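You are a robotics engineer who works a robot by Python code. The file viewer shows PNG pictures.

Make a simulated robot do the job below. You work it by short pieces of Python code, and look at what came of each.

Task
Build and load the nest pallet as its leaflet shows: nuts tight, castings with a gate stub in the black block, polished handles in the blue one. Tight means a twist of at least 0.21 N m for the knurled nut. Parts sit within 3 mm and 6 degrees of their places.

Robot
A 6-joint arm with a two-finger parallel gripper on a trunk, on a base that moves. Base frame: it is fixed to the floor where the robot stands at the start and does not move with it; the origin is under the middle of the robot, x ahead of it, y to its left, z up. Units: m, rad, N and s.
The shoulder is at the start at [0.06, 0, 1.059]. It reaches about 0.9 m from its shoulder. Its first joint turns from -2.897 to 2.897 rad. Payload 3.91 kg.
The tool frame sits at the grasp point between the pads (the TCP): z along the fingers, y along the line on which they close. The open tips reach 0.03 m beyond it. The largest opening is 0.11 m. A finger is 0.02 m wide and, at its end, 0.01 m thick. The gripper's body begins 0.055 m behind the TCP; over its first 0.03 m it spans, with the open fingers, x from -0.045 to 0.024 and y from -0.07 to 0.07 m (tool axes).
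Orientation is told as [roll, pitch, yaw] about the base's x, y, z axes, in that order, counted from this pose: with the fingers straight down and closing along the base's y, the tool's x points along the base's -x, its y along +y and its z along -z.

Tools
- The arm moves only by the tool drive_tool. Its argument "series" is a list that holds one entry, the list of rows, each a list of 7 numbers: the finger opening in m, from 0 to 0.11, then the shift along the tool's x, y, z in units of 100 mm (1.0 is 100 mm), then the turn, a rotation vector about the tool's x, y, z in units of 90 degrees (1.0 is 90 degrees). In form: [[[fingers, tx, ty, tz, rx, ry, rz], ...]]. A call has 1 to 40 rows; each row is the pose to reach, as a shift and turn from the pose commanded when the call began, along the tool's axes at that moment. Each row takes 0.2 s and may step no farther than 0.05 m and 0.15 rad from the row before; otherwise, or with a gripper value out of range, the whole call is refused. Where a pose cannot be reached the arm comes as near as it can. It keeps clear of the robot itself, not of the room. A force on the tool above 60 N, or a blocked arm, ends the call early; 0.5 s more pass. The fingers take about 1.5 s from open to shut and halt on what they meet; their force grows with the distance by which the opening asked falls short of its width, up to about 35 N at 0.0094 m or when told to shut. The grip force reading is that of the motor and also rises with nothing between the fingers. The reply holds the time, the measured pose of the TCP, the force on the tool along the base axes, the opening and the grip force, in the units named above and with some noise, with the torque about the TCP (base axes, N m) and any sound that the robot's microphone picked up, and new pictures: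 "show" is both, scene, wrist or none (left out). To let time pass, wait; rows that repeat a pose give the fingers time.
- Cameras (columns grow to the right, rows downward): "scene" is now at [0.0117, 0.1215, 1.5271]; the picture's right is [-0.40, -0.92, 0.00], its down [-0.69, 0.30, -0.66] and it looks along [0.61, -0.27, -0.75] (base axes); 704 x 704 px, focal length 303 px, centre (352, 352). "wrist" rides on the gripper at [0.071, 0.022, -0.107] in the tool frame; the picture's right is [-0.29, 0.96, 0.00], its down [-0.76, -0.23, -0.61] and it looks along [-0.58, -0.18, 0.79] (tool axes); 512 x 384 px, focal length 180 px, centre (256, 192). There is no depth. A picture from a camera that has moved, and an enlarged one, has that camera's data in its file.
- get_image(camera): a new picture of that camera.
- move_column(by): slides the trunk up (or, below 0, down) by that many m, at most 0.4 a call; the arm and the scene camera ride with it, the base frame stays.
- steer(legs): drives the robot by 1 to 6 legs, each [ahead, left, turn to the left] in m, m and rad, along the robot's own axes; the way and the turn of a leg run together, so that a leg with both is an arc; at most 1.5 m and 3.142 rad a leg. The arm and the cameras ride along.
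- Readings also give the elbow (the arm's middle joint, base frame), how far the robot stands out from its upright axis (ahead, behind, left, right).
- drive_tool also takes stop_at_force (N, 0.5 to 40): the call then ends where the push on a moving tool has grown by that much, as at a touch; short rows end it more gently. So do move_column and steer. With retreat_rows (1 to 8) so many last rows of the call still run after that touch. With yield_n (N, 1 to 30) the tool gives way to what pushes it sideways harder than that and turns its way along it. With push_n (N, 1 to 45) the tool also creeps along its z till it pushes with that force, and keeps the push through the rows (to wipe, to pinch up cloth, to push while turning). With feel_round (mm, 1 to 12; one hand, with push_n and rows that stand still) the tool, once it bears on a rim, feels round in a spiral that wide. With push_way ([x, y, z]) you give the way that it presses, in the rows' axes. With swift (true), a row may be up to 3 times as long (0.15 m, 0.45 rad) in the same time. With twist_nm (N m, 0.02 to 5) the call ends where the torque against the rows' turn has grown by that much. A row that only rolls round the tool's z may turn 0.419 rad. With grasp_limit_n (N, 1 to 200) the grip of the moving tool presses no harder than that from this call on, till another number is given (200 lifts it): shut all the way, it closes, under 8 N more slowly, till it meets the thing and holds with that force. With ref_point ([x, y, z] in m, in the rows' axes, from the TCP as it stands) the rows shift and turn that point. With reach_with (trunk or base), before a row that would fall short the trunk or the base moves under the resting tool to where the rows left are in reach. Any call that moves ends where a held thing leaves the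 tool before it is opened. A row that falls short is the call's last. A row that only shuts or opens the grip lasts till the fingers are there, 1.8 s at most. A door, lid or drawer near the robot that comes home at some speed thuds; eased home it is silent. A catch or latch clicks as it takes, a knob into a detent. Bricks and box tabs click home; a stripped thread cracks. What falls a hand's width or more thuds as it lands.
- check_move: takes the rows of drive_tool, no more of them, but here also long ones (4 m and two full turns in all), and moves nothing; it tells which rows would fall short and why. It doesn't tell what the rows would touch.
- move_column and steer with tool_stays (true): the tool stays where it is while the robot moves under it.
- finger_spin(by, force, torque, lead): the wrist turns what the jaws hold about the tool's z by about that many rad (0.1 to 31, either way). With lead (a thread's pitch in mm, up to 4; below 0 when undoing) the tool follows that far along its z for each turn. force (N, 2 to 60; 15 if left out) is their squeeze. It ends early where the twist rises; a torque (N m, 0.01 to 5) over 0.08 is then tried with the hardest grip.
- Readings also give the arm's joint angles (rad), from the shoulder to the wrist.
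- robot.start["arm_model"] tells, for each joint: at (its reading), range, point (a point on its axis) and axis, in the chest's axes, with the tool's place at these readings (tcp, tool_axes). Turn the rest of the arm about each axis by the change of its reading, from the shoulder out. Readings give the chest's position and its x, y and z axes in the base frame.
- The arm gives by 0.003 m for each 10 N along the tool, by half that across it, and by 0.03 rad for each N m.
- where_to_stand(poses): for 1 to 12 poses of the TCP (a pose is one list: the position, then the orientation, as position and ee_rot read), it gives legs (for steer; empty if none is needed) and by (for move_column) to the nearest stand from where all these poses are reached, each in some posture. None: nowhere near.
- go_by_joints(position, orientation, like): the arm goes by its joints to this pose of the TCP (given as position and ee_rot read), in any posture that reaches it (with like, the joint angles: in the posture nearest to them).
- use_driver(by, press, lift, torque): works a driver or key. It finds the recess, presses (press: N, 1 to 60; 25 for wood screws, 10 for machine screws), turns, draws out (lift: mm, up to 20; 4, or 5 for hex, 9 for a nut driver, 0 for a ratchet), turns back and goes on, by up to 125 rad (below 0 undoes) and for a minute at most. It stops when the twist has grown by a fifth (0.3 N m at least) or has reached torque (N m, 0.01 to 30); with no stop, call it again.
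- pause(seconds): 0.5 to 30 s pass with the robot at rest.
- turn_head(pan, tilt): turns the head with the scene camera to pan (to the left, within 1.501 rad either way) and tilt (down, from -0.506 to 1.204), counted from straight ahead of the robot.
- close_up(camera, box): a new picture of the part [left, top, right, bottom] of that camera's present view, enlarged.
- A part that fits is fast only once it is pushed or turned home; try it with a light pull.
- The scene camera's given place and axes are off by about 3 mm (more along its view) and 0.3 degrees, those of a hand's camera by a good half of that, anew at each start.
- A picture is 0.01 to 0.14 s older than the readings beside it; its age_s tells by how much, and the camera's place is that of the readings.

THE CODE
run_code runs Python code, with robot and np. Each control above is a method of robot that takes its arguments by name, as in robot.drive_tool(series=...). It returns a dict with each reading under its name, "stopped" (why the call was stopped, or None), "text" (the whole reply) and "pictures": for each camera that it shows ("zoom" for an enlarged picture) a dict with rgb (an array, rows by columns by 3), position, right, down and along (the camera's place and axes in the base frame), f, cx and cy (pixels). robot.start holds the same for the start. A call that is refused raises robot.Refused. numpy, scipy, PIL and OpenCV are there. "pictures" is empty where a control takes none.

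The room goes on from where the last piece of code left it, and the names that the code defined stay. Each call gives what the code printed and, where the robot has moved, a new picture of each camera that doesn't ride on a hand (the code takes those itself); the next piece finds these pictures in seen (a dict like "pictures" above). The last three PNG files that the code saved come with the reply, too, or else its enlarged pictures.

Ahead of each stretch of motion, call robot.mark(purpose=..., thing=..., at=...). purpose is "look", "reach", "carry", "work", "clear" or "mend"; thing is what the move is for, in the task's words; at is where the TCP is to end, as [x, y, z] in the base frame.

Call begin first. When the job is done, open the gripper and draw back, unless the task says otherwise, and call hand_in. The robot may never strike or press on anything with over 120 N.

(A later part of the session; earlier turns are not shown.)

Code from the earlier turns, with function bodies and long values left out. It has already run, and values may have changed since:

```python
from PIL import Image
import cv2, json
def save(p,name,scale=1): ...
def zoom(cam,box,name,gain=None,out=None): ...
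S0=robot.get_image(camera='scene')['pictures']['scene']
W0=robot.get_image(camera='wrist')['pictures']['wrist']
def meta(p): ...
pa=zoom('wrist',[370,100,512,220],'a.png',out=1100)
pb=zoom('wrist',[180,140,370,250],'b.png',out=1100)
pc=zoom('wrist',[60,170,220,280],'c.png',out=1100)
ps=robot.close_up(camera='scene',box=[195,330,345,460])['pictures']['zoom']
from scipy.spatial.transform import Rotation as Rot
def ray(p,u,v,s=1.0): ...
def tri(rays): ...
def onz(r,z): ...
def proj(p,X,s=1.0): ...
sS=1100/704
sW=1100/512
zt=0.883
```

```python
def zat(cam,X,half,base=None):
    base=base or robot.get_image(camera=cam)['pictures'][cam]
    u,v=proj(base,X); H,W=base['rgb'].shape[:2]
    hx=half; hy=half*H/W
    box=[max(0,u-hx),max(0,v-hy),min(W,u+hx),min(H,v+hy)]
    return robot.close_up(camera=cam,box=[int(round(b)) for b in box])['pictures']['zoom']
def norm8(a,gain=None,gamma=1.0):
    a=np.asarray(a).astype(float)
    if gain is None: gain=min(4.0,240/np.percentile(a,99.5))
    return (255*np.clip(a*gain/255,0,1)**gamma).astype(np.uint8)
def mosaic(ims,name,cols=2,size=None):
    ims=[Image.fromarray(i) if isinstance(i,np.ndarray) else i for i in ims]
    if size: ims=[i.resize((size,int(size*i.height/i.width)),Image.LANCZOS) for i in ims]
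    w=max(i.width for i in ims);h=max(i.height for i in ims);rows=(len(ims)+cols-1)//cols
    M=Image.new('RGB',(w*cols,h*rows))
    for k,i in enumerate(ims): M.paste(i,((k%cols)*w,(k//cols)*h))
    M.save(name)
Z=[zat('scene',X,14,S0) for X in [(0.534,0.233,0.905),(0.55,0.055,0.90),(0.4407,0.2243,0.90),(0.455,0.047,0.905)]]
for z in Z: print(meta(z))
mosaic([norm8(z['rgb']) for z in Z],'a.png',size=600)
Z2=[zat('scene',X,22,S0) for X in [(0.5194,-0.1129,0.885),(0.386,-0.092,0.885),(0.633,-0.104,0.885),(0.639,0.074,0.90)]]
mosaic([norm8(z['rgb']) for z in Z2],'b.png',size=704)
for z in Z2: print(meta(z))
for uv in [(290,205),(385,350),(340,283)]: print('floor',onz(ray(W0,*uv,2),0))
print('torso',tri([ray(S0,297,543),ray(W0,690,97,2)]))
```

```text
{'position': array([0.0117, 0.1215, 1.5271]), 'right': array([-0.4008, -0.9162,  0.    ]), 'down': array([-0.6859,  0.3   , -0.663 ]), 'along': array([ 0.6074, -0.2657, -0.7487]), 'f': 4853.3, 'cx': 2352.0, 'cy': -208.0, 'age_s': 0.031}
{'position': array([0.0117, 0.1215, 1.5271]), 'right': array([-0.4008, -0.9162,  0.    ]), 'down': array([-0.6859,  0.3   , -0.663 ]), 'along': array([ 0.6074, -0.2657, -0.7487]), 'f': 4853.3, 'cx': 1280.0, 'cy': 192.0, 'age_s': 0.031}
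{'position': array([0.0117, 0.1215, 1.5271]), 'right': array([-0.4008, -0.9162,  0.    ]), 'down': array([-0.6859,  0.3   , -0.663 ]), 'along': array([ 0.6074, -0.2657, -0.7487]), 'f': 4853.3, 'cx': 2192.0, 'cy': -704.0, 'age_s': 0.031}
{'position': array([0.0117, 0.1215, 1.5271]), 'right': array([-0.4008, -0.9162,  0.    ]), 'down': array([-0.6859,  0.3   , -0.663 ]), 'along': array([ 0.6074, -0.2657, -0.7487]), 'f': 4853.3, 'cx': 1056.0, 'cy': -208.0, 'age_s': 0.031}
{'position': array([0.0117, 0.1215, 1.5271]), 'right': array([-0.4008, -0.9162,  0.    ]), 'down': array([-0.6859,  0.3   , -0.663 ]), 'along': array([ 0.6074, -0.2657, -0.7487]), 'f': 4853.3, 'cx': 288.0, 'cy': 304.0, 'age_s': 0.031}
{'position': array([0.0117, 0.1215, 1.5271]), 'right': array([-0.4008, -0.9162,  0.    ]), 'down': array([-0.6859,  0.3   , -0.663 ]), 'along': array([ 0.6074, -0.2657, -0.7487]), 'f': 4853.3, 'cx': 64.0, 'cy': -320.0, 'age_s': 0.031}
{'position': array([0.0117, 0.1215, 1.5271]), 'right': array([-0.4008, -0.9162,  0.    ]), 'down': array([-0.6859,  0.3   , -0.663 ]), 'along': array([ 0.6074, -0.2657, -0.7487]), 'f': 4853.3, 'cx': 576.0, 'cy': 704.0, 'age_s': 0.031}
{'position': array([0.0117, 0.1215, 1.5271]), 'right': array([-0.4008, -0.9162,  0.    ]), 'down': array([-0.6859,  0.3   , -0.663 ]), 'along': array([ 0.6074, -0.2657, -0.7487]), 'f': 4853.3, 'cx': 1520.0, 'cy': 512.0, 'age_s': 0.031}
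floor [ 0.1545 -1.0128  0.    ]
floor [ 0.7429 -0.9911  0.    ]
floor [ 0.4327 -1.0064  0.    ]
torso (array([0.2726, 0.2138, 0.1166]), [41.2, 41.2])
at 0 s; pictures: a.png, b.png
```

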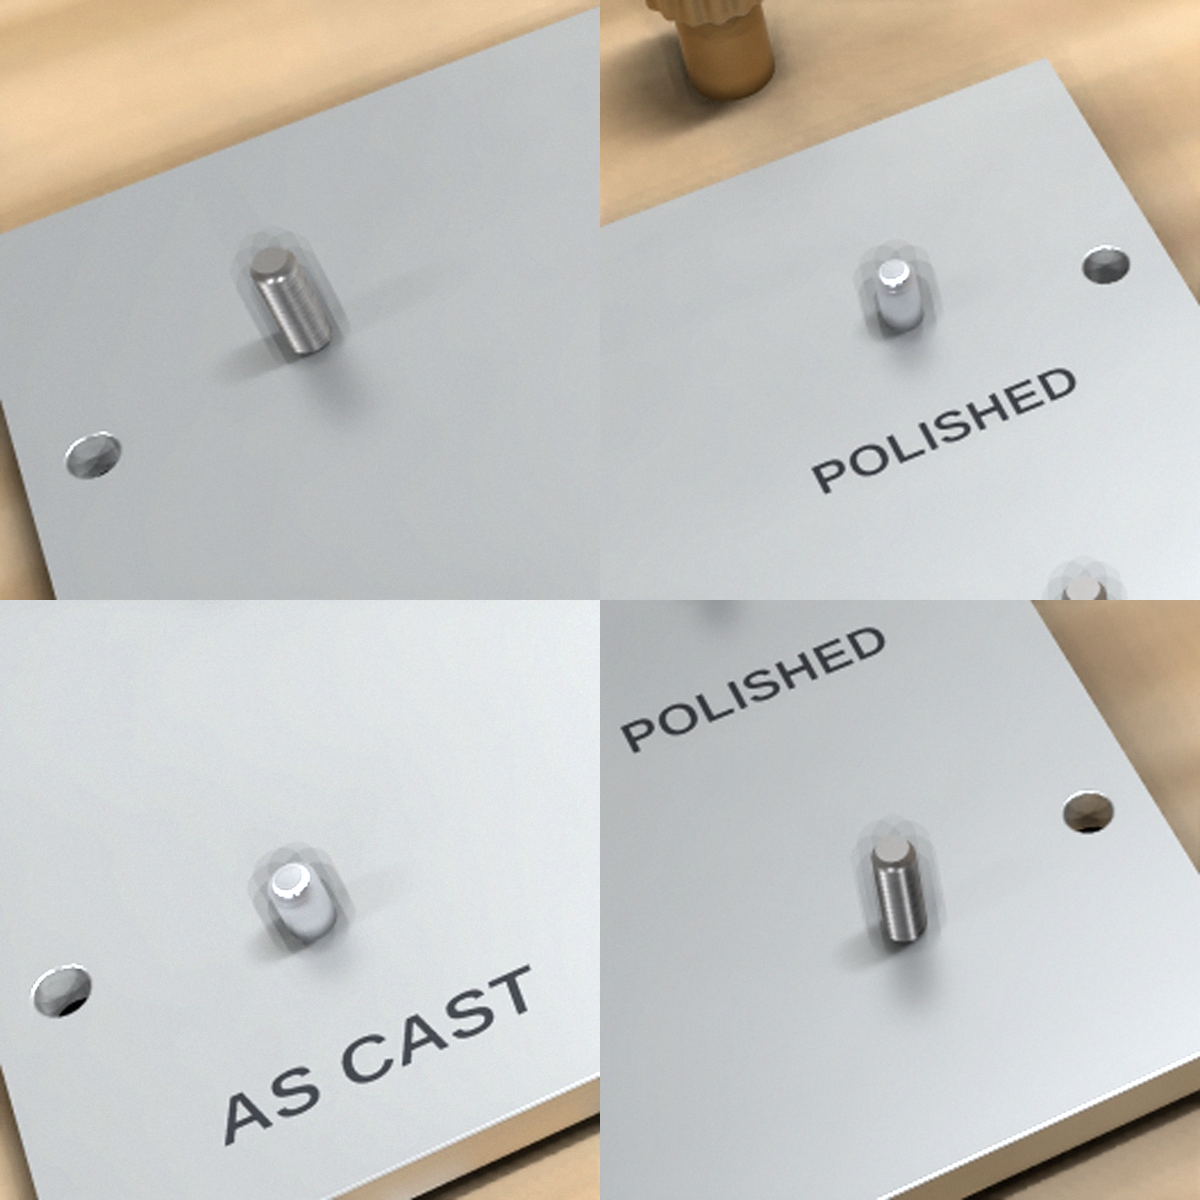

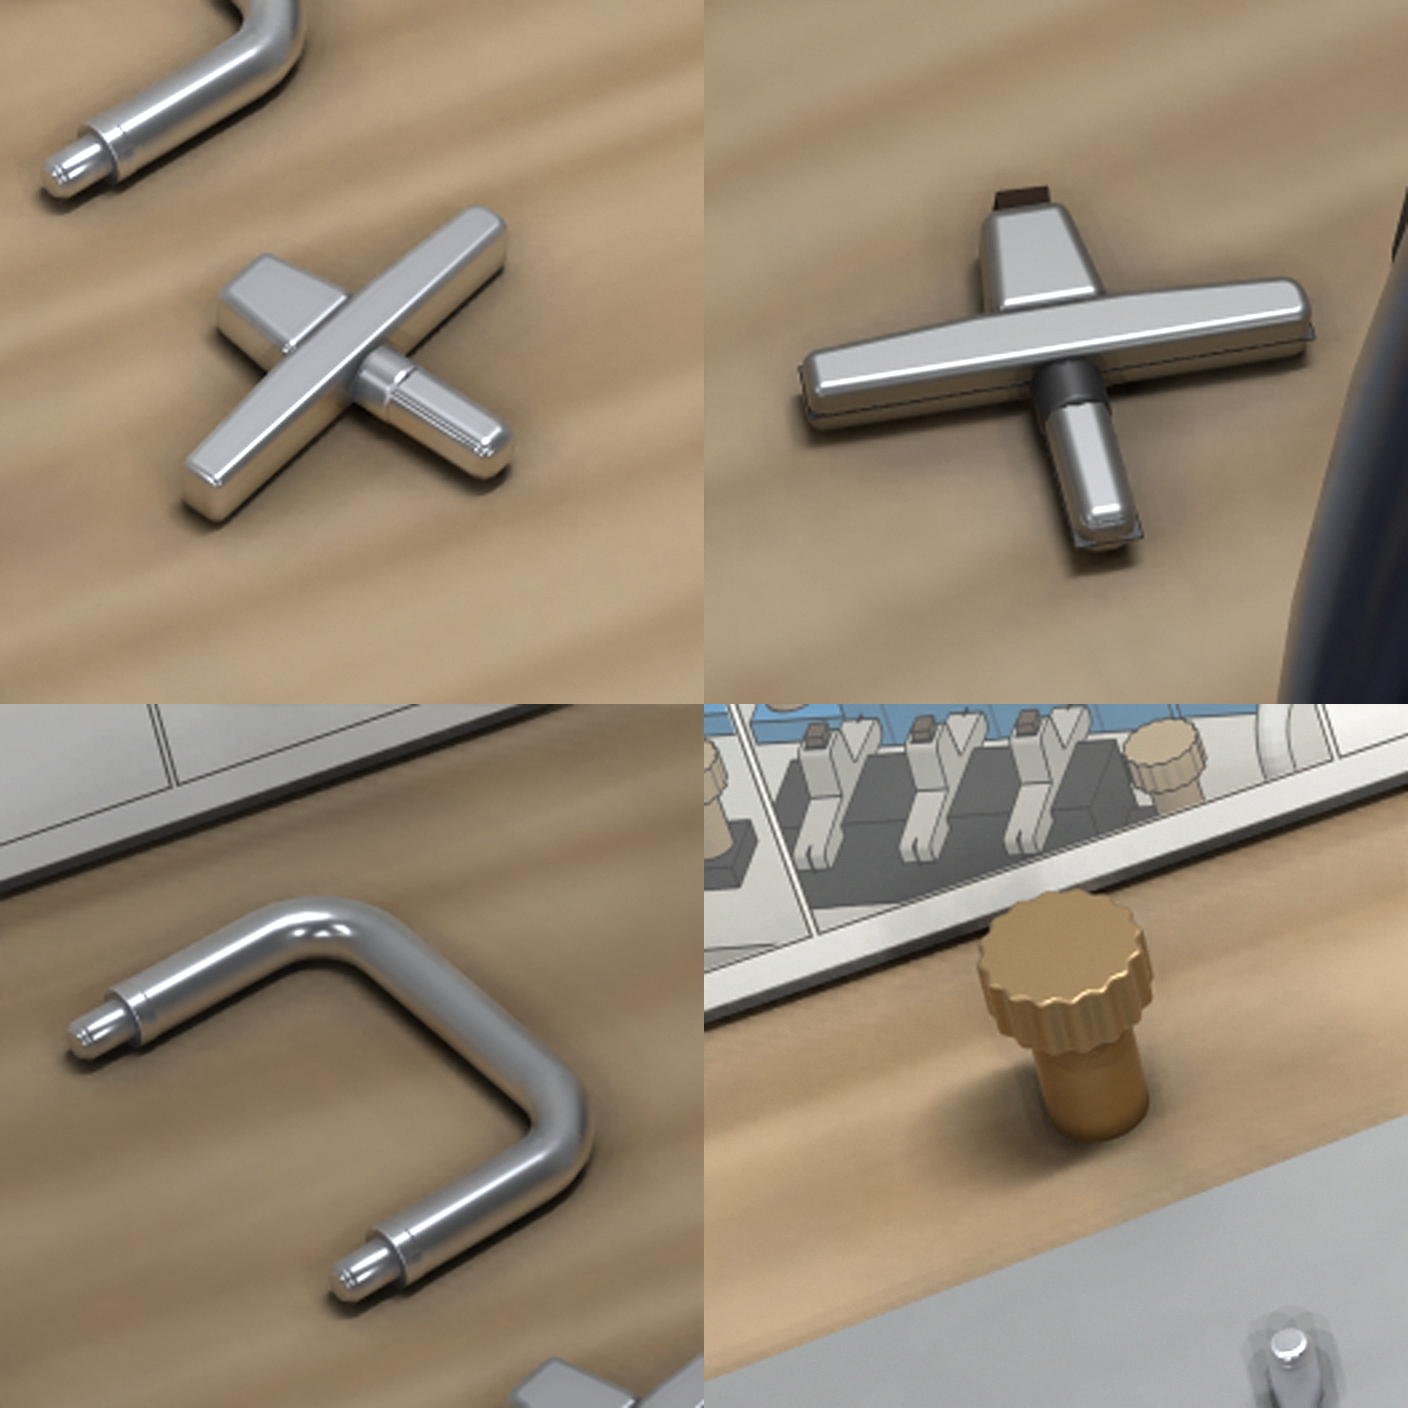

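```python
import time
def big(cam,box=None,k=8):
    base=robot.get_image(camera=cam)['pictures'][cam]; H,W=base['rgb'].shape[:2]
    tw,th=W//k,H//k
    box=box or [0,0,W,H]
    box=[max(0,box[0]),max(0,box[1]),min(W,box[2]),min(H,box[3])]
    i0,i1=int(box[0]//tw),int(np.ceil(box[2]/tw)); j0,j1=int(box[1]//th),int(np.ceil(box[3]/th))
    out=np.zeros(((j1-j0)*H,(i1-i0)*W,3),np.uint8)
    for j in range(j0,j1):
        for i in range(i0,i1):
            z=robot.close_up(camera=cam,box=[i*tw,j*th,(i+1)*tw,(j+1)*th])['pictures']['zoom']
            out[(j-j0)*H:(j-j0+1)*H,(i-i0)*W:(i-i0+1)*W]=z['rgb']
            if i==i0 and j==j0: m=meta(z)
    m['rgb']=out; m['cam']=cam; m['base']=base
    return m
def ortho(p,z,xr,yr,res=0.00025,grid=0.01,name=None,gain=None,gamma=1.0,lab=2,marks=()):
    xs=np.arange(xr[1],xr[0],-res)-res/2; ys=np.arange(yr[1],yr[0],-res)-res/2
    X,Y=np.meshgrid(xs,ys,indexing='ij'); P=np.stack([X,Y,np.full_like(X,z)],-1)
    uv=proj(p,P).astype(np.float32)-0.5
    im=cv2.remap(np.asarray(p['rgb']),uv[...,0],uv[...,1],cv2.INTER_CUBIC)
    im=np.ascontiguousarray(norm8(im,gain,gamma))
    if grid:
        ov=im.copy()
        for k in range(int(np.ceil(xr[0]/grid)),int(xr[1]/grid)+1):
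            r=int(round((xr[1]-k*grid)/res-.5)); cv2.line(ov,(0,r),(im.shape[1],r),(0,255,255),1)
            if k%lab==0: cv2.putText(im,'%.3f'%(k*grid),(2,r-2),0,0.45,(255,0,0),1);cv2.putText(ov,'%.3f'%(k*grid),(2,r-2),0,0.45,(255,0,0),1)
        for k in range(int(np.ceil(yr[0]/grid)),int(np.floor(yr[1]/grid))+1):
            c=int(round((yr[1]-k*grid)/res-.5)); cv2.line(ov,(c,0),(c,im.shape[0]),(0,255,255),1)
            if k%lab==0: cv2.putText(im,'%.3f'%(k*grid),(c+2,12),0,0.45,(255,0,0),1);cv2.putText(ov,'%.3f'%(k*grid),(c+2,12),0,0.45,(255,0,0),1)
        im=cv2.addWeighted(im,0.75,ov,0.25,0)
    for m in marks: cv2.drawMarker(im,(int(round((yr[1]-m[1])/res-.5)),int(round((xr[1]-m[0])/res-.5))),(255,0,255),cv2.MARKER_CROSS,12,1)
    if name: Image.fromarray(im).save(name)
    return im
t=time.time()
BS0=big('scene',[176,176,528,528]); print(time.time()-t, meta({k:v for k,v in BS0.items() if k!='base'}))
BW0=big('wrist',[64,96,512,288]); print(time.time()-t)
ortho(BS0,0.893,(0.33,0.70),(-0.32,0.32),res=0.0004,grid=0.02,name='a.png')
# arm model
AM=robot.start['arm_model']; JI=[0,1,3,4,5,6]
R0=np.diag([-1.,1,-1])
def fk(q,full=False):
    T=np.eye(4); pts=[]
    for i in JI:
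        a=np.array(AM['axis'][i]);a=a/np.linalg.norm(a);p=np.array(AM['point'][i])
        pts.append(T[:3,:3]@p+T[:3,3])
        R=Rot.from_rotvec(a*(q[i]-AM['at'][i])).as_matrix(); M=np.eye(4);M[:3,:3]=R;M[:3,3]=p-R@p; T=T@M
    P=T[:3,:3]@np.array(AM['tcp'])+T[:3,3]; R=T[:3,:3]@np.array(AM['tool_axes']).T
    return (P,R,pts) if full else (P,R)
def ik(P,R,q0):
    q=np.array(q0,float)
    for it in range(60):
        p,r=fk(q); e=np.r_[P-p,0.3*Rot.from_matrix(R@r.T).as_rotvec()]
        if np.linalg.norm(e)<1e-5: break
        J=np.zeros((6,6))
        for k,i in enumerate(JI):
            d=q.copy();d[i]+=1e-5;p2,r2=fk(d);J[:,k]=np.r_[p2-p,0.3*Rot.from_matrix(r2@r.T).as_rotvec()]/1e-5
        dq=np.linalg.solve(J.T@J+1e-5*np.eye(6),J.T@e); dq*=min(1,0.3/np.abs(dq).max())
        q[JI]+=dq
    return q,np.linalg.norm(e)
def Rof(rpy): return Rot.from_euler('xyz',rpy).as_matrix()@R0
def rpyof(R): return Rot.from_matrix(R@R0).as_euler('xyz')
last=robot.start
print(fk(last['joint angles'],True))
```

```text
14.805720567703247 {'position': array([0.0117, 0.1215, 1.5271]), 'right': array([-0.4008, -0.9162,  0.    ]), 'down': array([-0.6859,  0.3   , -0.663 ]), 'along': array([ 0.6074, -0.2657, -0.7487]), 'f': 2426.6, 'cx': 1408.0, 'cy': 1408.0, 'age_s': 0.031, 'cam': 'scene'}
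28.652384996414185
(array([ 0.1964, -0.2653,  0.1226]), array([[-1.    ,  0.0001,  0.0005],
       [ 0.0001,  1.    , -0.0014],
       [-0.0005, -0.0014, -1.    ]]), [array([ 0.0601, -0.0001, -0.1655]), array([ 0.0601, -0.0001,  0.0002]), array([0.043 , 0.0333, 0.3635]), array([ 0.0918, -0.0619,  0.3316]), array([ 0.1963, -0.265 ,  0.3276]), array([ 0.1964, -0.2651,  0.2576])])
at 0 s; pictures: a.png
```

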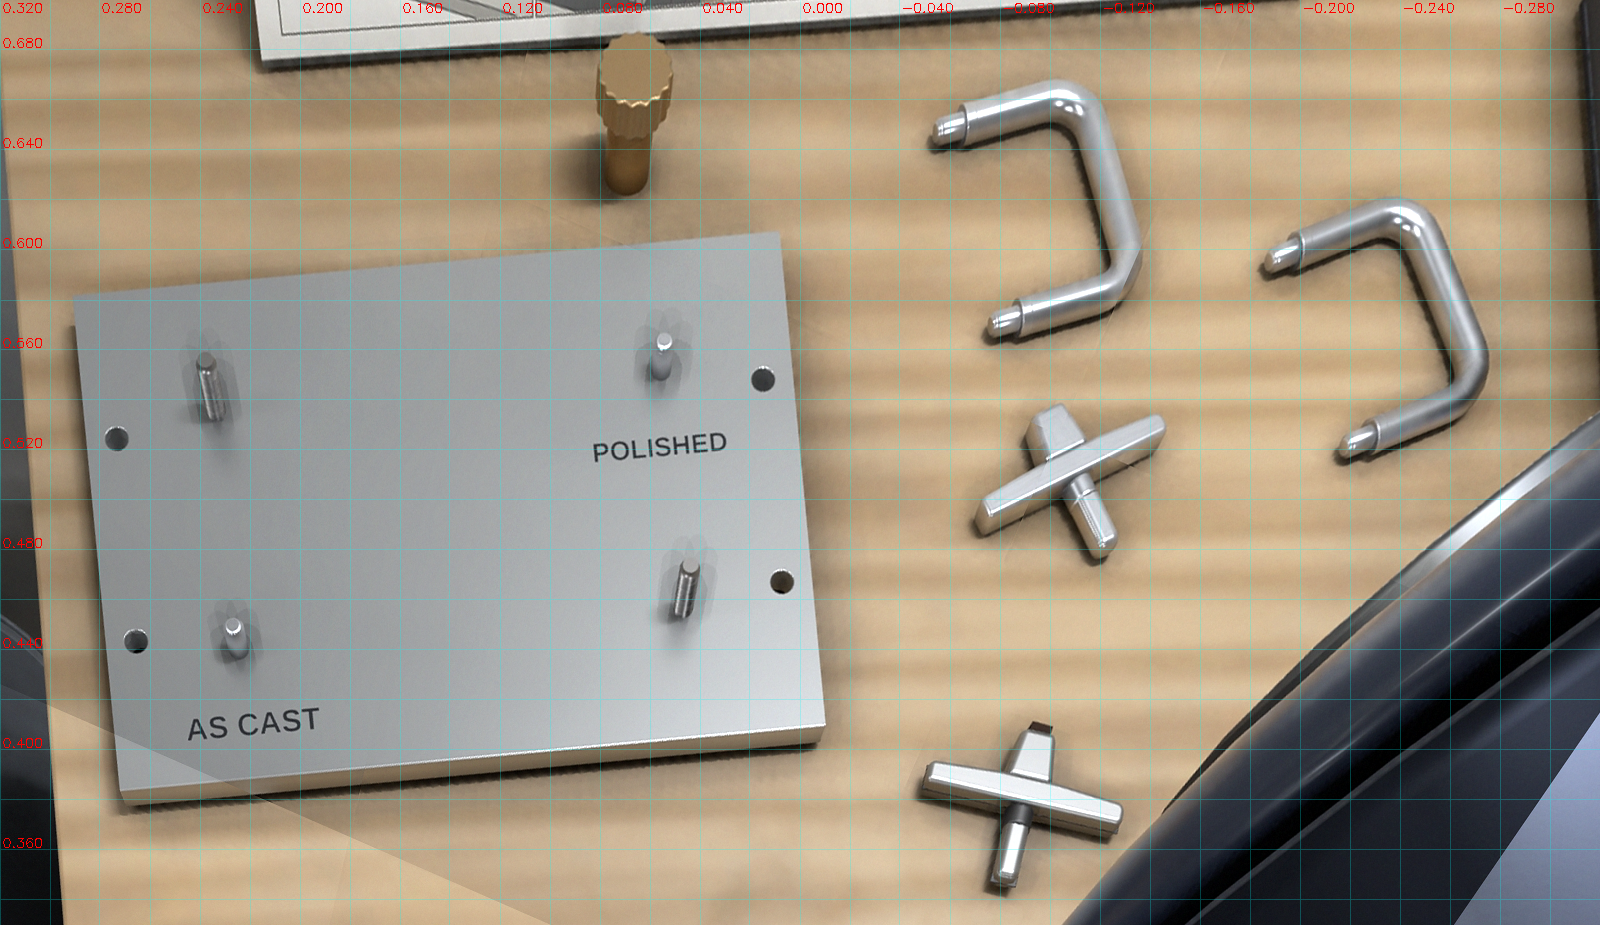

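```python
from scipy.spatial.transform import Slerp
LOG=[]
def upd(r):
    global last
    if 'position' in r: last=r; LOG.append({k:v for k,v in r.items() if k not in('pictures',)})
    return r
def cur(): return np.array(last['position'],float),Rof(last['ee_rot'])
def brief(r):
    keys=['stopped','time_s','position','ee_rot','ft_force','torque','grip_width','gripper_force','joint angles']
    print({k:r.get(k) for k in keys})
    extra=[l for l in r['text'].split('\n') if not any(l.startswith(k) for k in keys+['elbow','trunk','robot x','stands','chest','head'])]
    if extra: print('  |',' | '.join(extra))
def chest(r=None):
    r=r or last; return np.array(r['chest position']),np.array(r['chest axes']).T
def ikw(P,R,q0=None,ch=None):
    c,A=ch or chest(); return ik(A.T@(np.array(P)-c),A.T@R,q0 if q0 is not None else last['joint angles'])
def path(wps,g0=None,v=0.04,w=0.13,P0=None,R0_=None,blend=0.0,ease=True):
    """wps: list of (P,R,grip); returns absolute rows along a corner-rounded polyline"""
    P,R=cur()
    if P0 is not None: P,R=P0,R0_
    g=GRIP if g0 is None else g0
    pts=[(P,R,g)]+[(np.array(a,float),b,c) for a,b,c in wps]
    T=[0]
    for a,b in zip(pts[:-1],pts[1:]):
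        T.append(T[-1]+max(np.linalg.norm(b[0]-a[0])/v,Rot.from_matrix(b[1]@a[1].T).magnitude()/w,1e-3))
    T=np.array(T); sl=Slerp(T,Rot.from_matrix([p[1] for p in pts])); PP=np.array([p[0] for p in pts]); G=[p[2] for p in pts]
    n=max(1,int(np.ceil(T[-1]))+(2 if ease and T[-1]>2 else 0))
    s=np.arange(1,n+1)/n
    if ease and T[-1]>2:
        vel=np.ones(n); vel[0]=0.5; vel[-1]=0.25; vel[-2]=0.6
        s=np.cumsum(vel)/vel.sum()
    out=[]
    for t in s*T[-1]:
        t=min(t,T[-1]); b=min(blend,t,T[-1]-t); ts=np.clip(t+np.linspace(-b,b,9),0,T[-1])
        p=np.array([np.interp(ts,T,PP[:,k]).mean() for k in range(3)])
        out.append((p,sl(ts).mean().as_matrix(),float(np.interp(t,T,G))))
    return out
def rel(rows,P0=None,R0_=None):
    P,R=cur()
    if P0 is not None: P,R=P0,R0_
    return [[round(float(np.clip(g,0,0.11)),5)]+[round(float(x),5) for x in np.r_[R.T@(p-P)*10,Rot.from_matrix(R.T@r).as_rotvec()/(np.pi/2)]] for p,r,g in rows]
GRIP=0.11
def drive(rows,quiet=False,**kw):
    global GRIP
    r=upd(robot.drive_tool(series=[rel(rows)],**kw)); GRIP=rows[-1][2]
    if not quiet: brief(r)
    return r
def sim(rows,ch=None,q=None,every=4):
    q=np.array(last['joint angles'] if q is None else q); mx=0
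    for k,(p,r,g) in enumerate(rows):
        q2,e=ikw(p,r,q,ch); mx=max(mx,np.abs(q2-q).max()); q=q2
        bad=[i for i in JI if not AM['range'][i][0]<q[i]<AM['range'][i][1]]
        if k%every==0 or k==len(rows)-1 or bad or e>1e-3: print(k,p,np.round(q[JI],2),'ERR %.3f'%e if e>1e-3 else '',bad or '')
    print('max joint step',round(mx,2)); return q
D=np.radians
ch=(np.array([0.04,-0.25,1.0595]),np.eye(3))
for n,P,rpy in [('blue',(0.41,-0.455,0.92),(0,0,D(-86))),('black',(0.51,-0.65,0.92),(0,0,D(94))),('blue place',(0.545,0.145,0.94),(0,0,D(-85))),('stud',(0.535,0.235,0.97),(0,0,0)),('nut1',(0.63,0.07,0.94),(0,0,0))]:
    print(n,ikw(P,Rof(rpy),[0,0.5,0,1.2,0,1.4,0],ch))
```

```text
blue (array([0.5844, 0.536 , 0.    , 1.8392, 0.0001, 0.7663, 0.9165]), np.float64(4.224875000738912e-06))
black (array([ 0.773 ,  0.9575,  0.    ,  1.0477,  0.0001,  1.1363, -2.4137]), np.float64(3.238438960297558e-08))
blue place (array([-0.7261,  0.9898,  0.    ,  0.9183, -0.    ,  1.2335,  2.2096]), np.float64(2.2675373839291173e-06))
stud (array([-0.8399,  1.1489,  0.    ,  0.515 , -0.    ,  1.4777,  0.8398]), np.float64(2.60456022148465e-08))
nut1 (array([-0.5434,  1.0616,  0.    ,  0.7784, -0.    ,  1.3016,  0.5433]), np.float64(5.812054047271576e-08))
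at 0 s; pictures: none, as the robot has not moved
```

```python
robot.mark(purpose='reach',thing='blue block',at=[0.41,-0.455,0.93])
r=upd(robot.steer(legs=[[0.05,-0.25,0.0]])); print(r['text'])
BS1=big('scene',[88,176,528,528])
BW1=big('wrist',[64,96,512,288])
save(BW1['base'],'w.png',2)
ortho(BS1,0.893,(0.30,0.85),(-0.65,0.05),res=0.0005,grid=0.02,name='a.png')
ortho(BW1,0.893,(0.30,0.60),(-1.0,-0.2),res=0.0005,grid=0.02,name='b.png')
```

```text
time_s: 1.9
position: [0.2492, -0.5172, 1.1806]
ee_rot: [0.0, 0.0, 0.005]
ft_force: [0.3, 0.4, 0.0]
torque: [0.0, 0.0, 0.0]
grip_width: 0.1098
gripper_force: 0.1
joint angles: [1.096, -0.021, 0.0, 1.609, 0.0, 1.553, -1.096]
elbow: [0.0951, -0.2218, 1.4221]
trunk travel left (down, up): [-0.499, 0.091]
robot x, y, heading: [0.0498, -0.257, 0.006]
stands out: [0.296, 0.296, 0.296, 0.334]
chest position: [0.0516, -0.2541, 1.0595]
chest axes: [[1.0, 0.0057, 0.0003], [-0.0057, 1.0, -0.0007], [-0.0003, 0.0007, 1.0]]
head pan, tilt: [-0.412, 0.846]
at 2 s; pictures: scene, w.png, a.png, b.png
```

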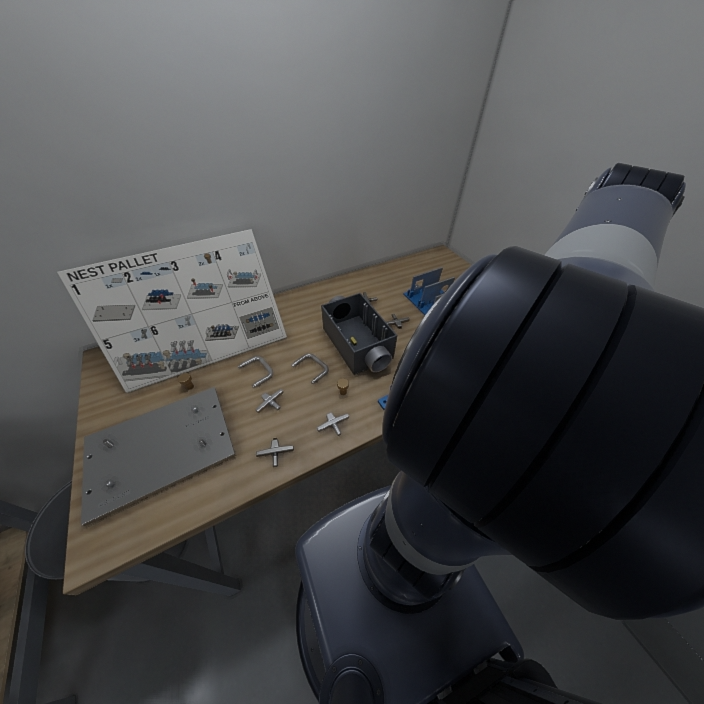

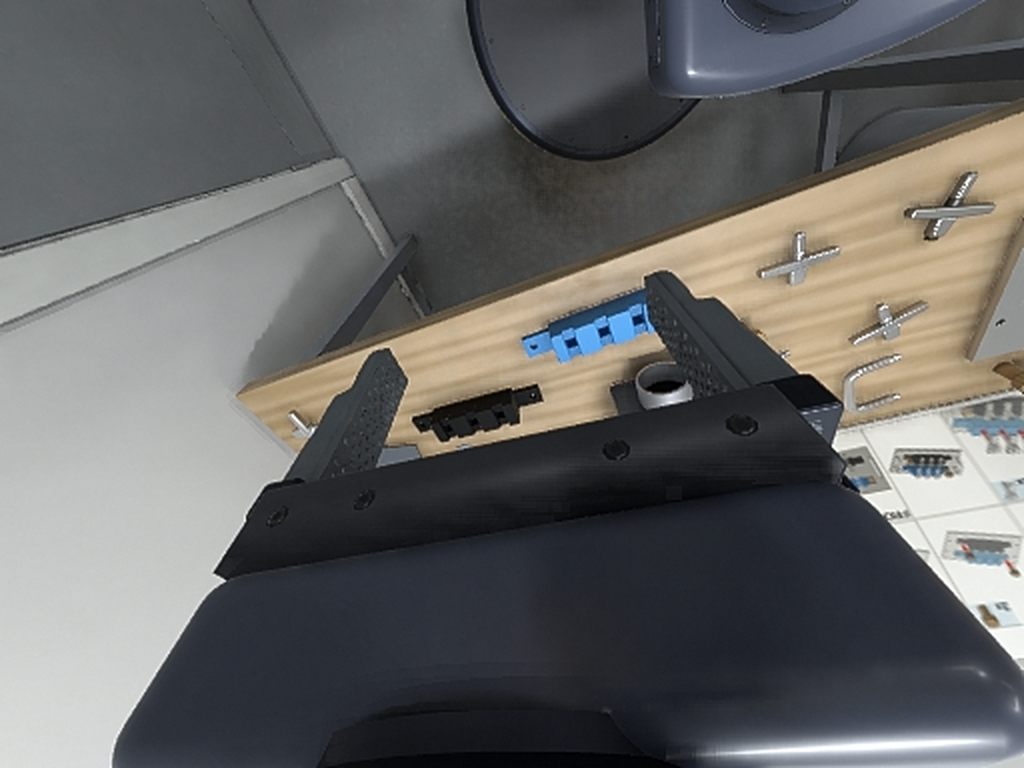

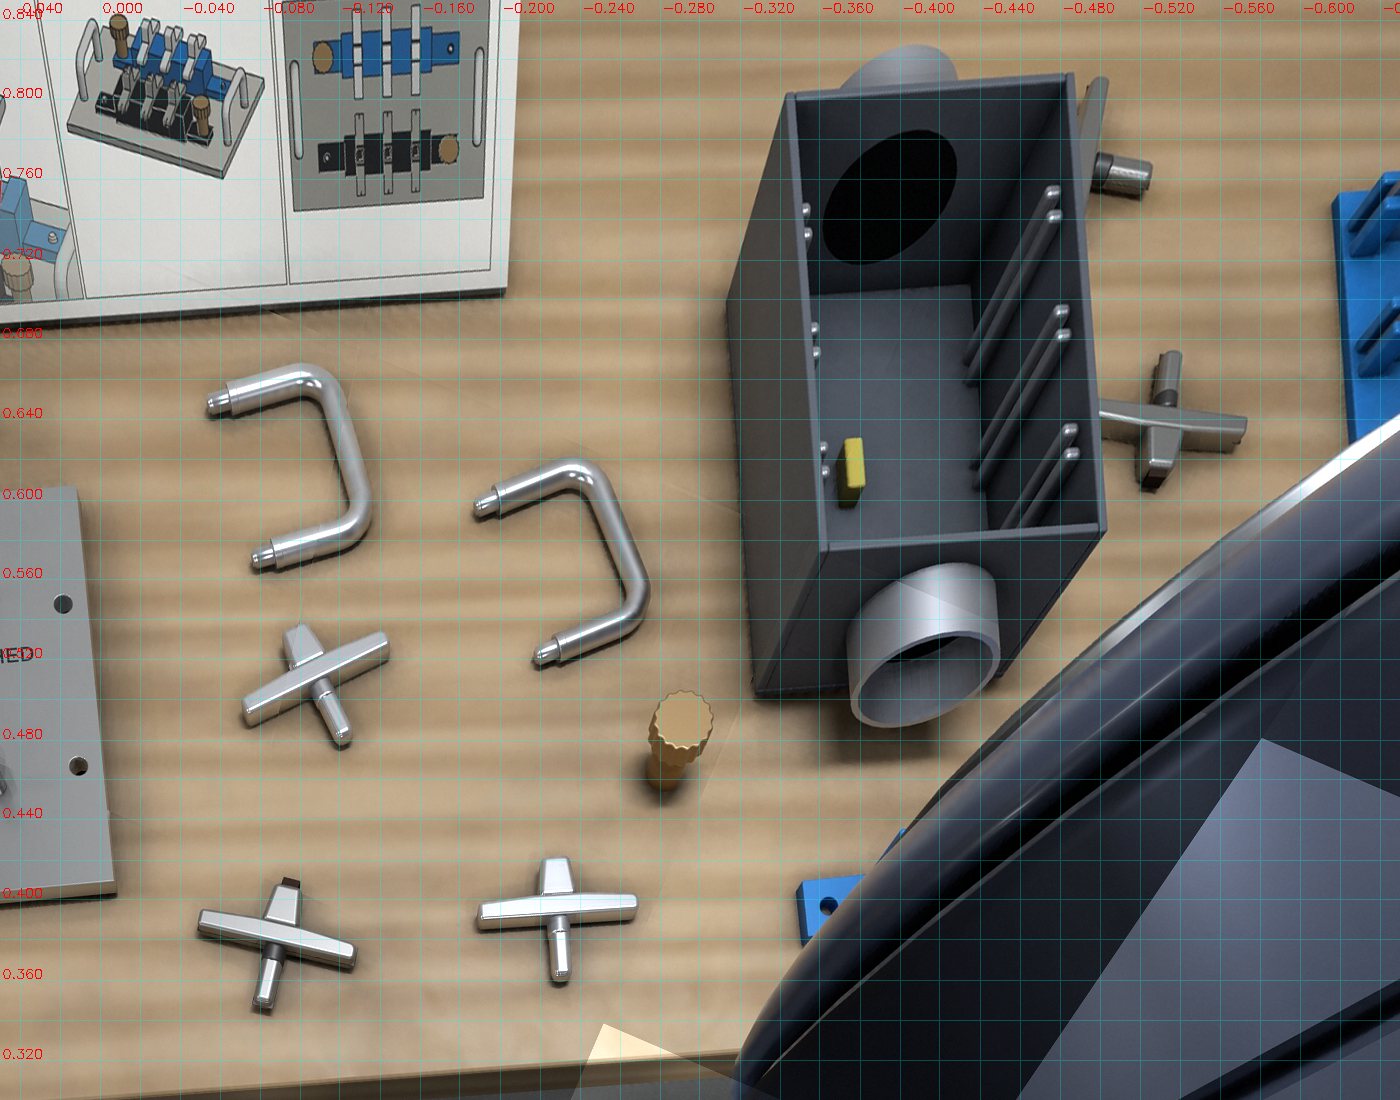

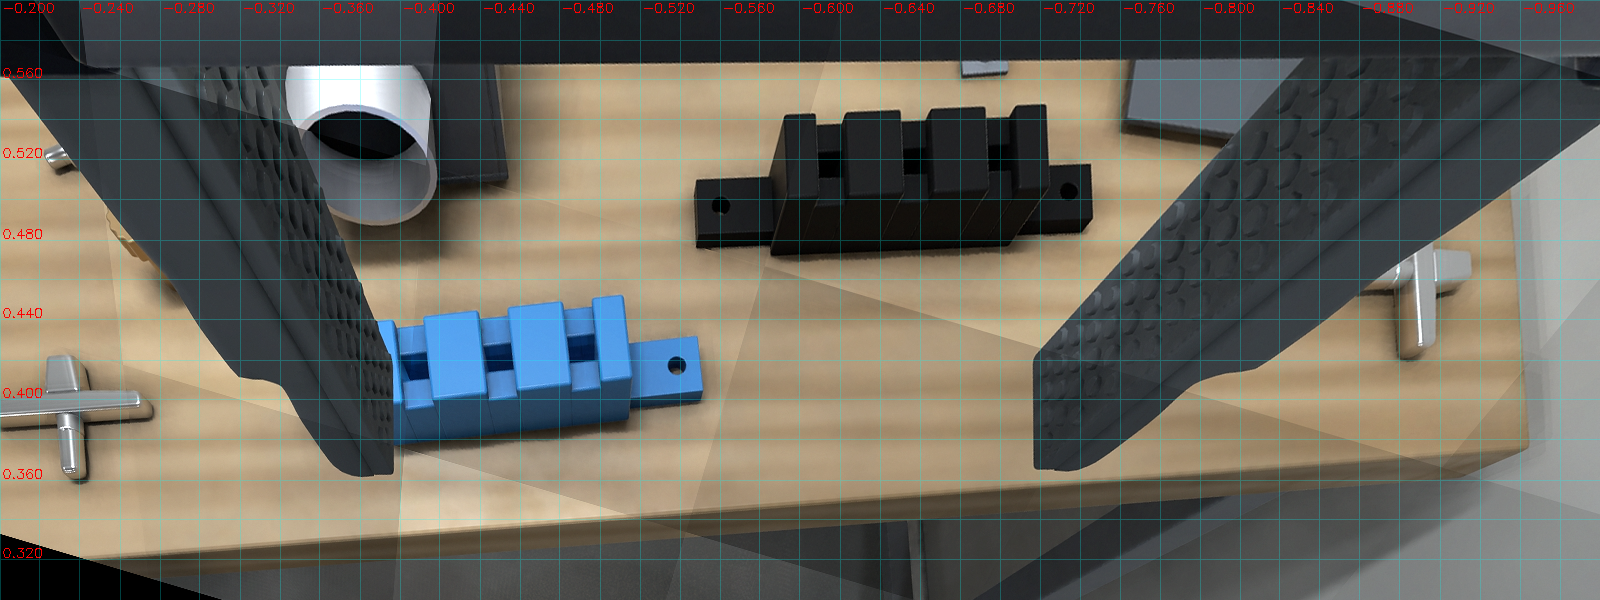

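```python
rows=path([((0.407,-0.451,1.02),Rof([0,0,D(-83.5)]),0.075)])
sim(rows)
r=drive(rows)
BW2=big('wrist',[0,0,512,256],k=4)
save(BW2['base'],'w.png',2)
ortho(BW2,0.895,(0.33,0.56),(-0.62,-0.30),res=0.00025,grid=0.01,name='a.png')
```

```text
0 [ 0.2556 -0.5145  1.1741] [ 1.07 -0.02  1.63  0.    1.53 -1.01]  
4 [ 0.3067 -0.4931  1.1221] [ 0.89  0.04  1.73  0.    1.37 -0.36]  
8 [ 0.3578 -0.4716  1.0701] [0.73 0.15 1.79 0.   1.2  0.28]  
12 [ 0.4038 -0.4523  1.0233] [0.6  0.29 1.79 0.   1.06 0.83]  
13 [ 0.407 -0.451  1.02 ] [0.59 0.3  1.79 0.   1.06 0.87]  
max joint step 0.16
{'stopped': None, 'time_s': 5.3, 'position': [0.408, -0.4541, 1.0197], 'ee_rot': [0.003, 0.001, -1.458], 'ft_force': [-0.3, 0.9, -0.7], 'torque': [0.02, -0.01, -0.04], 'grip_width': 0.0758, 'gripper_force': 0.0, 'joint angles': [0.599, 0.297, 0.0, 1.785, 0.003, 1.059, 0.866]}
  | joints allow a turn about the tool's z of: [2.094, -3.84]
at 5 s; pictures: scene, w.png, a.png
```

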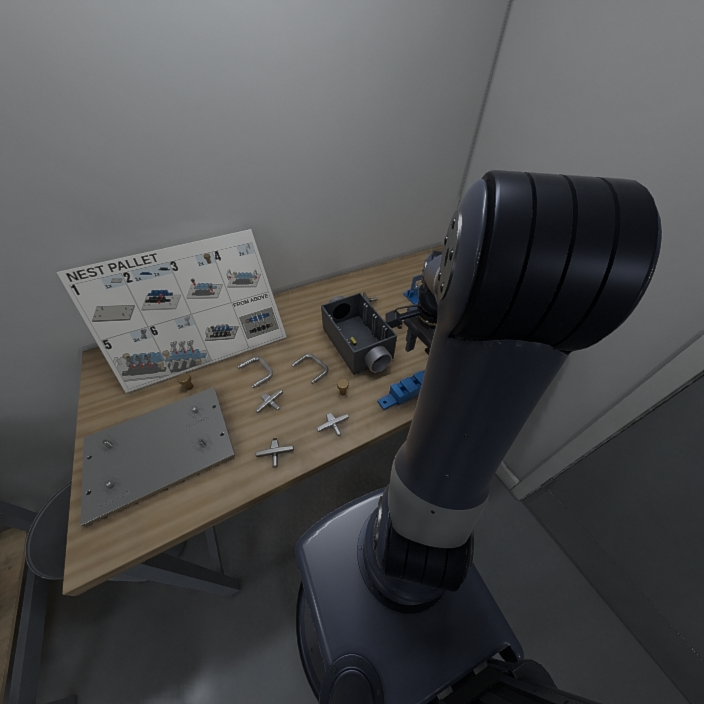

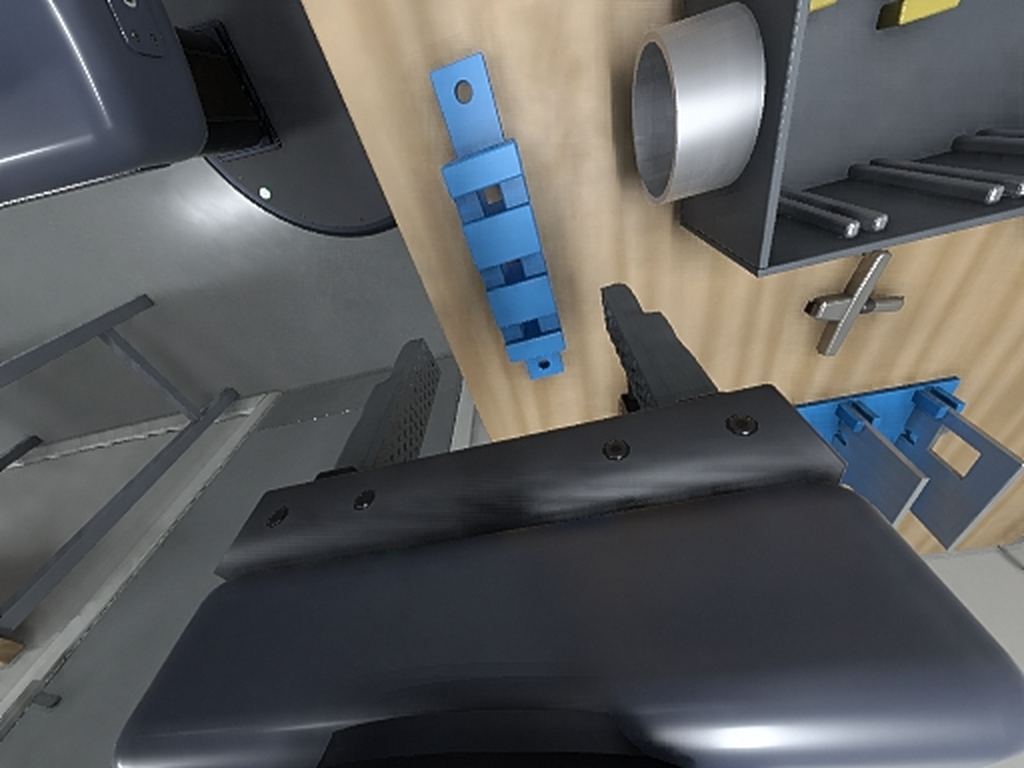

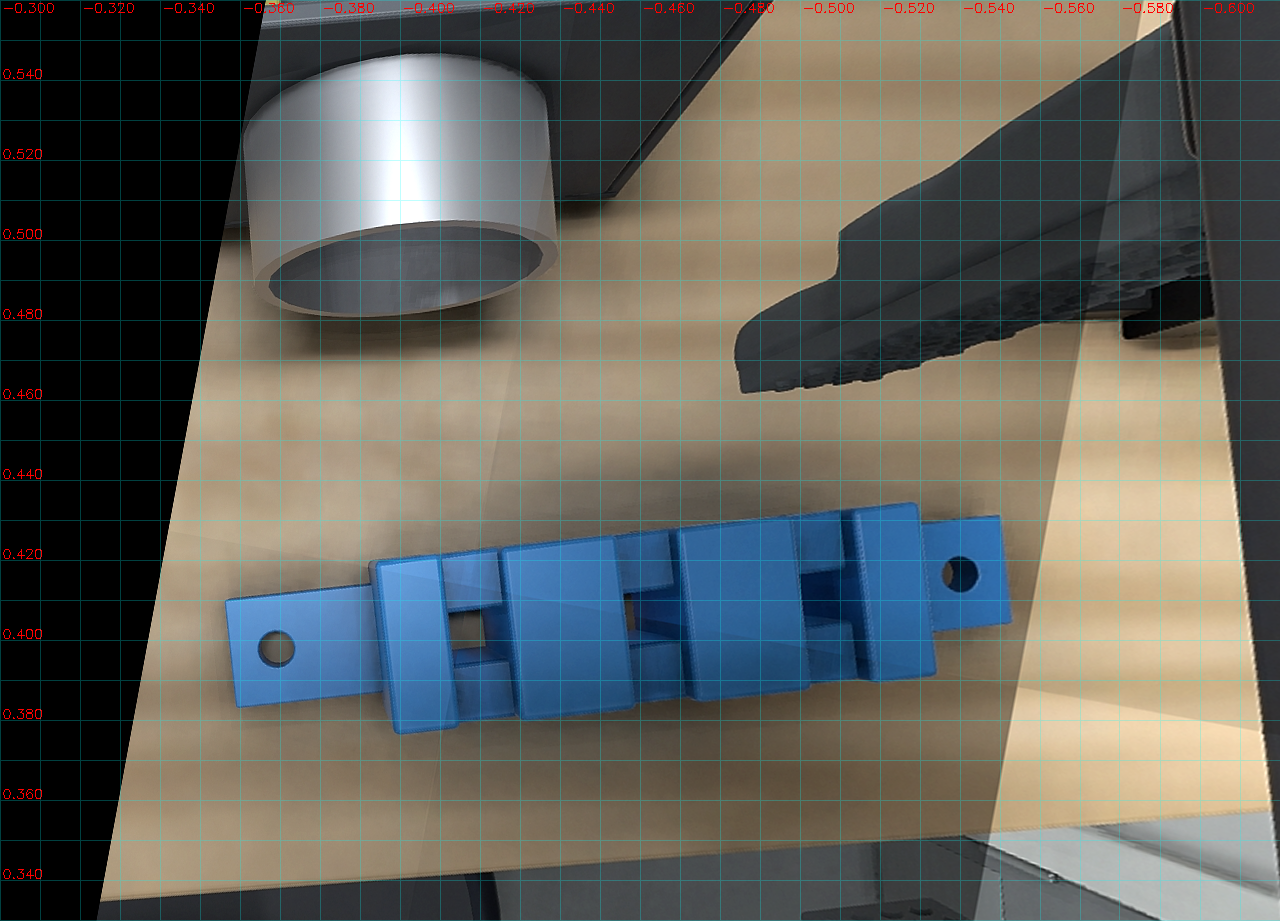

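```python
print(last['text'])
from scipy.optimize import least_squares
from scipy.ndimage import map_coordinates, gaussian_filter
BS2=big('scene',[352,352,440,440])
PICS={'S0':BS0,'S1':BS1,'S2':BS2,'W0':BW0,'W1':BW1,'W2':BW2}
CAL={'scene':np.zeros(6),'wrist':np.zeros(6)}; PCAL={}
def corr(p,d=None,e=None):
    d=CAL[p['cam']] if d is None else d
    A=np.array([p['right'],p['down'],p['along']],float).T
    U,_,Vt=np.linalg.svd(A);A=U@Vt
    pos=np.array(p['position'])+A@d[:3]; A=A@Rot.from_rotvec(d[3:]).as_matrix()
    if e is not None: pos=pos+e[:3]; A=Rot.from_rotvec(e[3:]).as_matrix()@A
    q=dict(p); q.update(position=pos,right=A[:,0],down=A[:,1],along=A[:,2]); return q
def C(n): return corr(PICS[n],None,PCAL.get(n))
def crop(p,X,half=0.012,res=0.0001):
    return ortho(p,X[2],(X[0]-half,X[0]+half-1e-9),(X[1]-half,X[1]+half-1e-9),res=res,grid=0)
def circfit(p,X,rad,search=0.005,half=0.012,res=0.0001,rtol=0.12):
    im=crop(p,X,half,res); g=gaussian_filter(im.astype(float),(1.5,1.5,0))
    gy,gx=np.gradient(g,axis=(0,1)); n=im.shape[0]
    th=np.linspace(0,2*np.pi,72,endpoint=False); cs,sn=np.cos(th),np.sin(th)
    def score(cx,cy,r,order=0):
        x=np.asarray(cx)[...,None]+r*cs; y=np.asarray(cy)[...,None]+r*sn
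        s=0
        for c in range(3):
            s=s+(map_coordinates(gx[...,c],[y,x],order=order)*cs+map_coordinates(gy[...,c],[y,x],order=order)*sn)**2
        return (s**0.25).mean(-1)
    k=np.arange(-search/res,search/res+1,1.0)+n/2; CX,CY=np.meshgrid(k,k); best=(-1,)
    for r in rad/res*np.linspace(1-rtol,1+rtol,7):
        s=score(CX,CY,r); i=np.unravel_index(s.argmax(),s.shape)
        if s[i]>best[0]: best=(s[i],CX[i],CY[i],r)
    from scipy.optimize import minimize
    o=minimize(lambda v:-score(v[0],v[1],v[2],1),best[1:],method='Nelder-Mead',options=dict(initial_simplex=np.array(best[1:])+np.vstack([np.zeros(3),np.eye(3)*.7])))
    cx,cy,r=o.x
    Xn=np.array([X[0]+half-(cy+.5)*res,X[1]+half-(cx+.5)*res,X[2]])
    for a in range(0,360,30): cv2.ellipse(im,(int(cx*16),int(cy*16)),(int(r*16),int(r*16)),0,a,a+10,(255,0,0),1,cv2.LINE_AA,4)
    return Xn,r*res,im
OBS={}
def addobs(pn,fn,X,p=None):
    p=p or C(pn); OBS[(pn,fn)]=proj(p,X)
FE={'hFL':(0.5245,0.2735,0.893),'hNL':(0.4432,0.2658,0.893),'hFR':(0.5482,0.015,0.893),'hNR':(0.467,0.0073,0.893),
    'bL':(0.397,-0.366,0.893),'bR':(0.417,-0.539,0.893),'kL':(0.498,-0.560,0.893),'kR':(0.505,-0.735,0.893)}
FE={k:np.array(v) for k,v in FE.items()}
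def runfits(lst,name='a.png',cols=6,**kw):
    ims=[]
    for pn,fn,rad in lst:
        Xn,r,im=circfit(C(pn),FE[fn],rad,**kw); addobs(pn,fn,Xn)
        cv2.putText(im,pn+' '+fn,(2,14),0,0.5,(255,255,0),1); ims.append(im); print(pn,fn,Xn,round(2*r*1000,2))
    mosaic(ims,name,cols=cols)
runfits([(a,b,0.0046) for a,bs in [('S0','hFL hNL hFR hNR'),('S1','hFL hNL hFR hNR bL'),('S2','bL'),('W0','hFL hNL bL kL'),('W1','hFR bR kL kR'),('W2','bL bR')] for b in bs.split()],search=0.006)
```

```text
time_s: 5.3
position: [0.408, -0.4541, 1.0197]
ee_rot: [0.003, 0.001, -1.458]
ft_force: [-0.3, 0.9, -0.7]
torque: [0.02, -0.01, -0.04]
grip_width: 0.0758
gripper_force: 0.0
joint angles: [0.599, 0.297, 0.0, 1.785, 0.003, 1.059, 0.866]
elbow: [0.1741, -0.2993, 1.4181]
joints allow a turn about the tool's z of: [2.094, -3.84]
trunk travel left (down, up): [-0.499, 0.091]
robot x, y, heading: [0.0499, -0.257, 0.006]
stands out: [0.413, 0.296, 0.296, 0.296]
chest position: [0.0524, -0.2558, 1.0583]
chest axes: [[1.0, 0.0057, -0.0003], [-0.0057, 1.0, 0.0], [0.0003, 0.0, 1.0]]
head pan, tilt: [-0.412, 0.846]
S0 hFL [0.5242 0.2732 0.893 ] 9.3
S0 hNL [0.4432 0.2655 0.893 ] 9.32
S0 hFR [0.5479 0.0148 0.893 ] 9.34
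S0 hNR [0.467  0.0072 0.893 ] 9.33
S1 hFL [0.5241 0.2773 0.893 ] 8.9
S1 hNL [0.4429 0.2695 0.893 ] 9.01
S1 hFR [0.5478 0.0184 0.893 ] 9.35
S1 hNR [0.4668 0.0107 0.893 ] 9.36
S1 bL [ 0.397  -0.3644  0.893 ] 9.17
S2 bL [ 0.397  -0.3645  0.893 ] 9.28
W0 hFL [0.5232 0.2718 0.893 ] 8.98
W0 hNL [0.4435 0.2639 0.893 ] 8.82
W0 bL [ 0.4009 -0.3636  0.893 ] 9.19
W0 kL [ 0.5008 -0.5603  0.893 ] 9.07
W1 hFR [0.5458 0.0163 0.893 ] 9.08
W1 bR [ 0.4172 -0.5385  0.893 ] 9.16
W1 kL [ 0.4972 -0.5605  0.893 ] 9.09
W1 kR [ 0.5042 -0.7344  0.893 ] 8.85
W2 bL [ 0.3975 -0.369   0.893 ] 9.4
W2 bR [ 0.4164 -0.5414  0.893 ] 9.07
at 5 s; pictures: a.png
```

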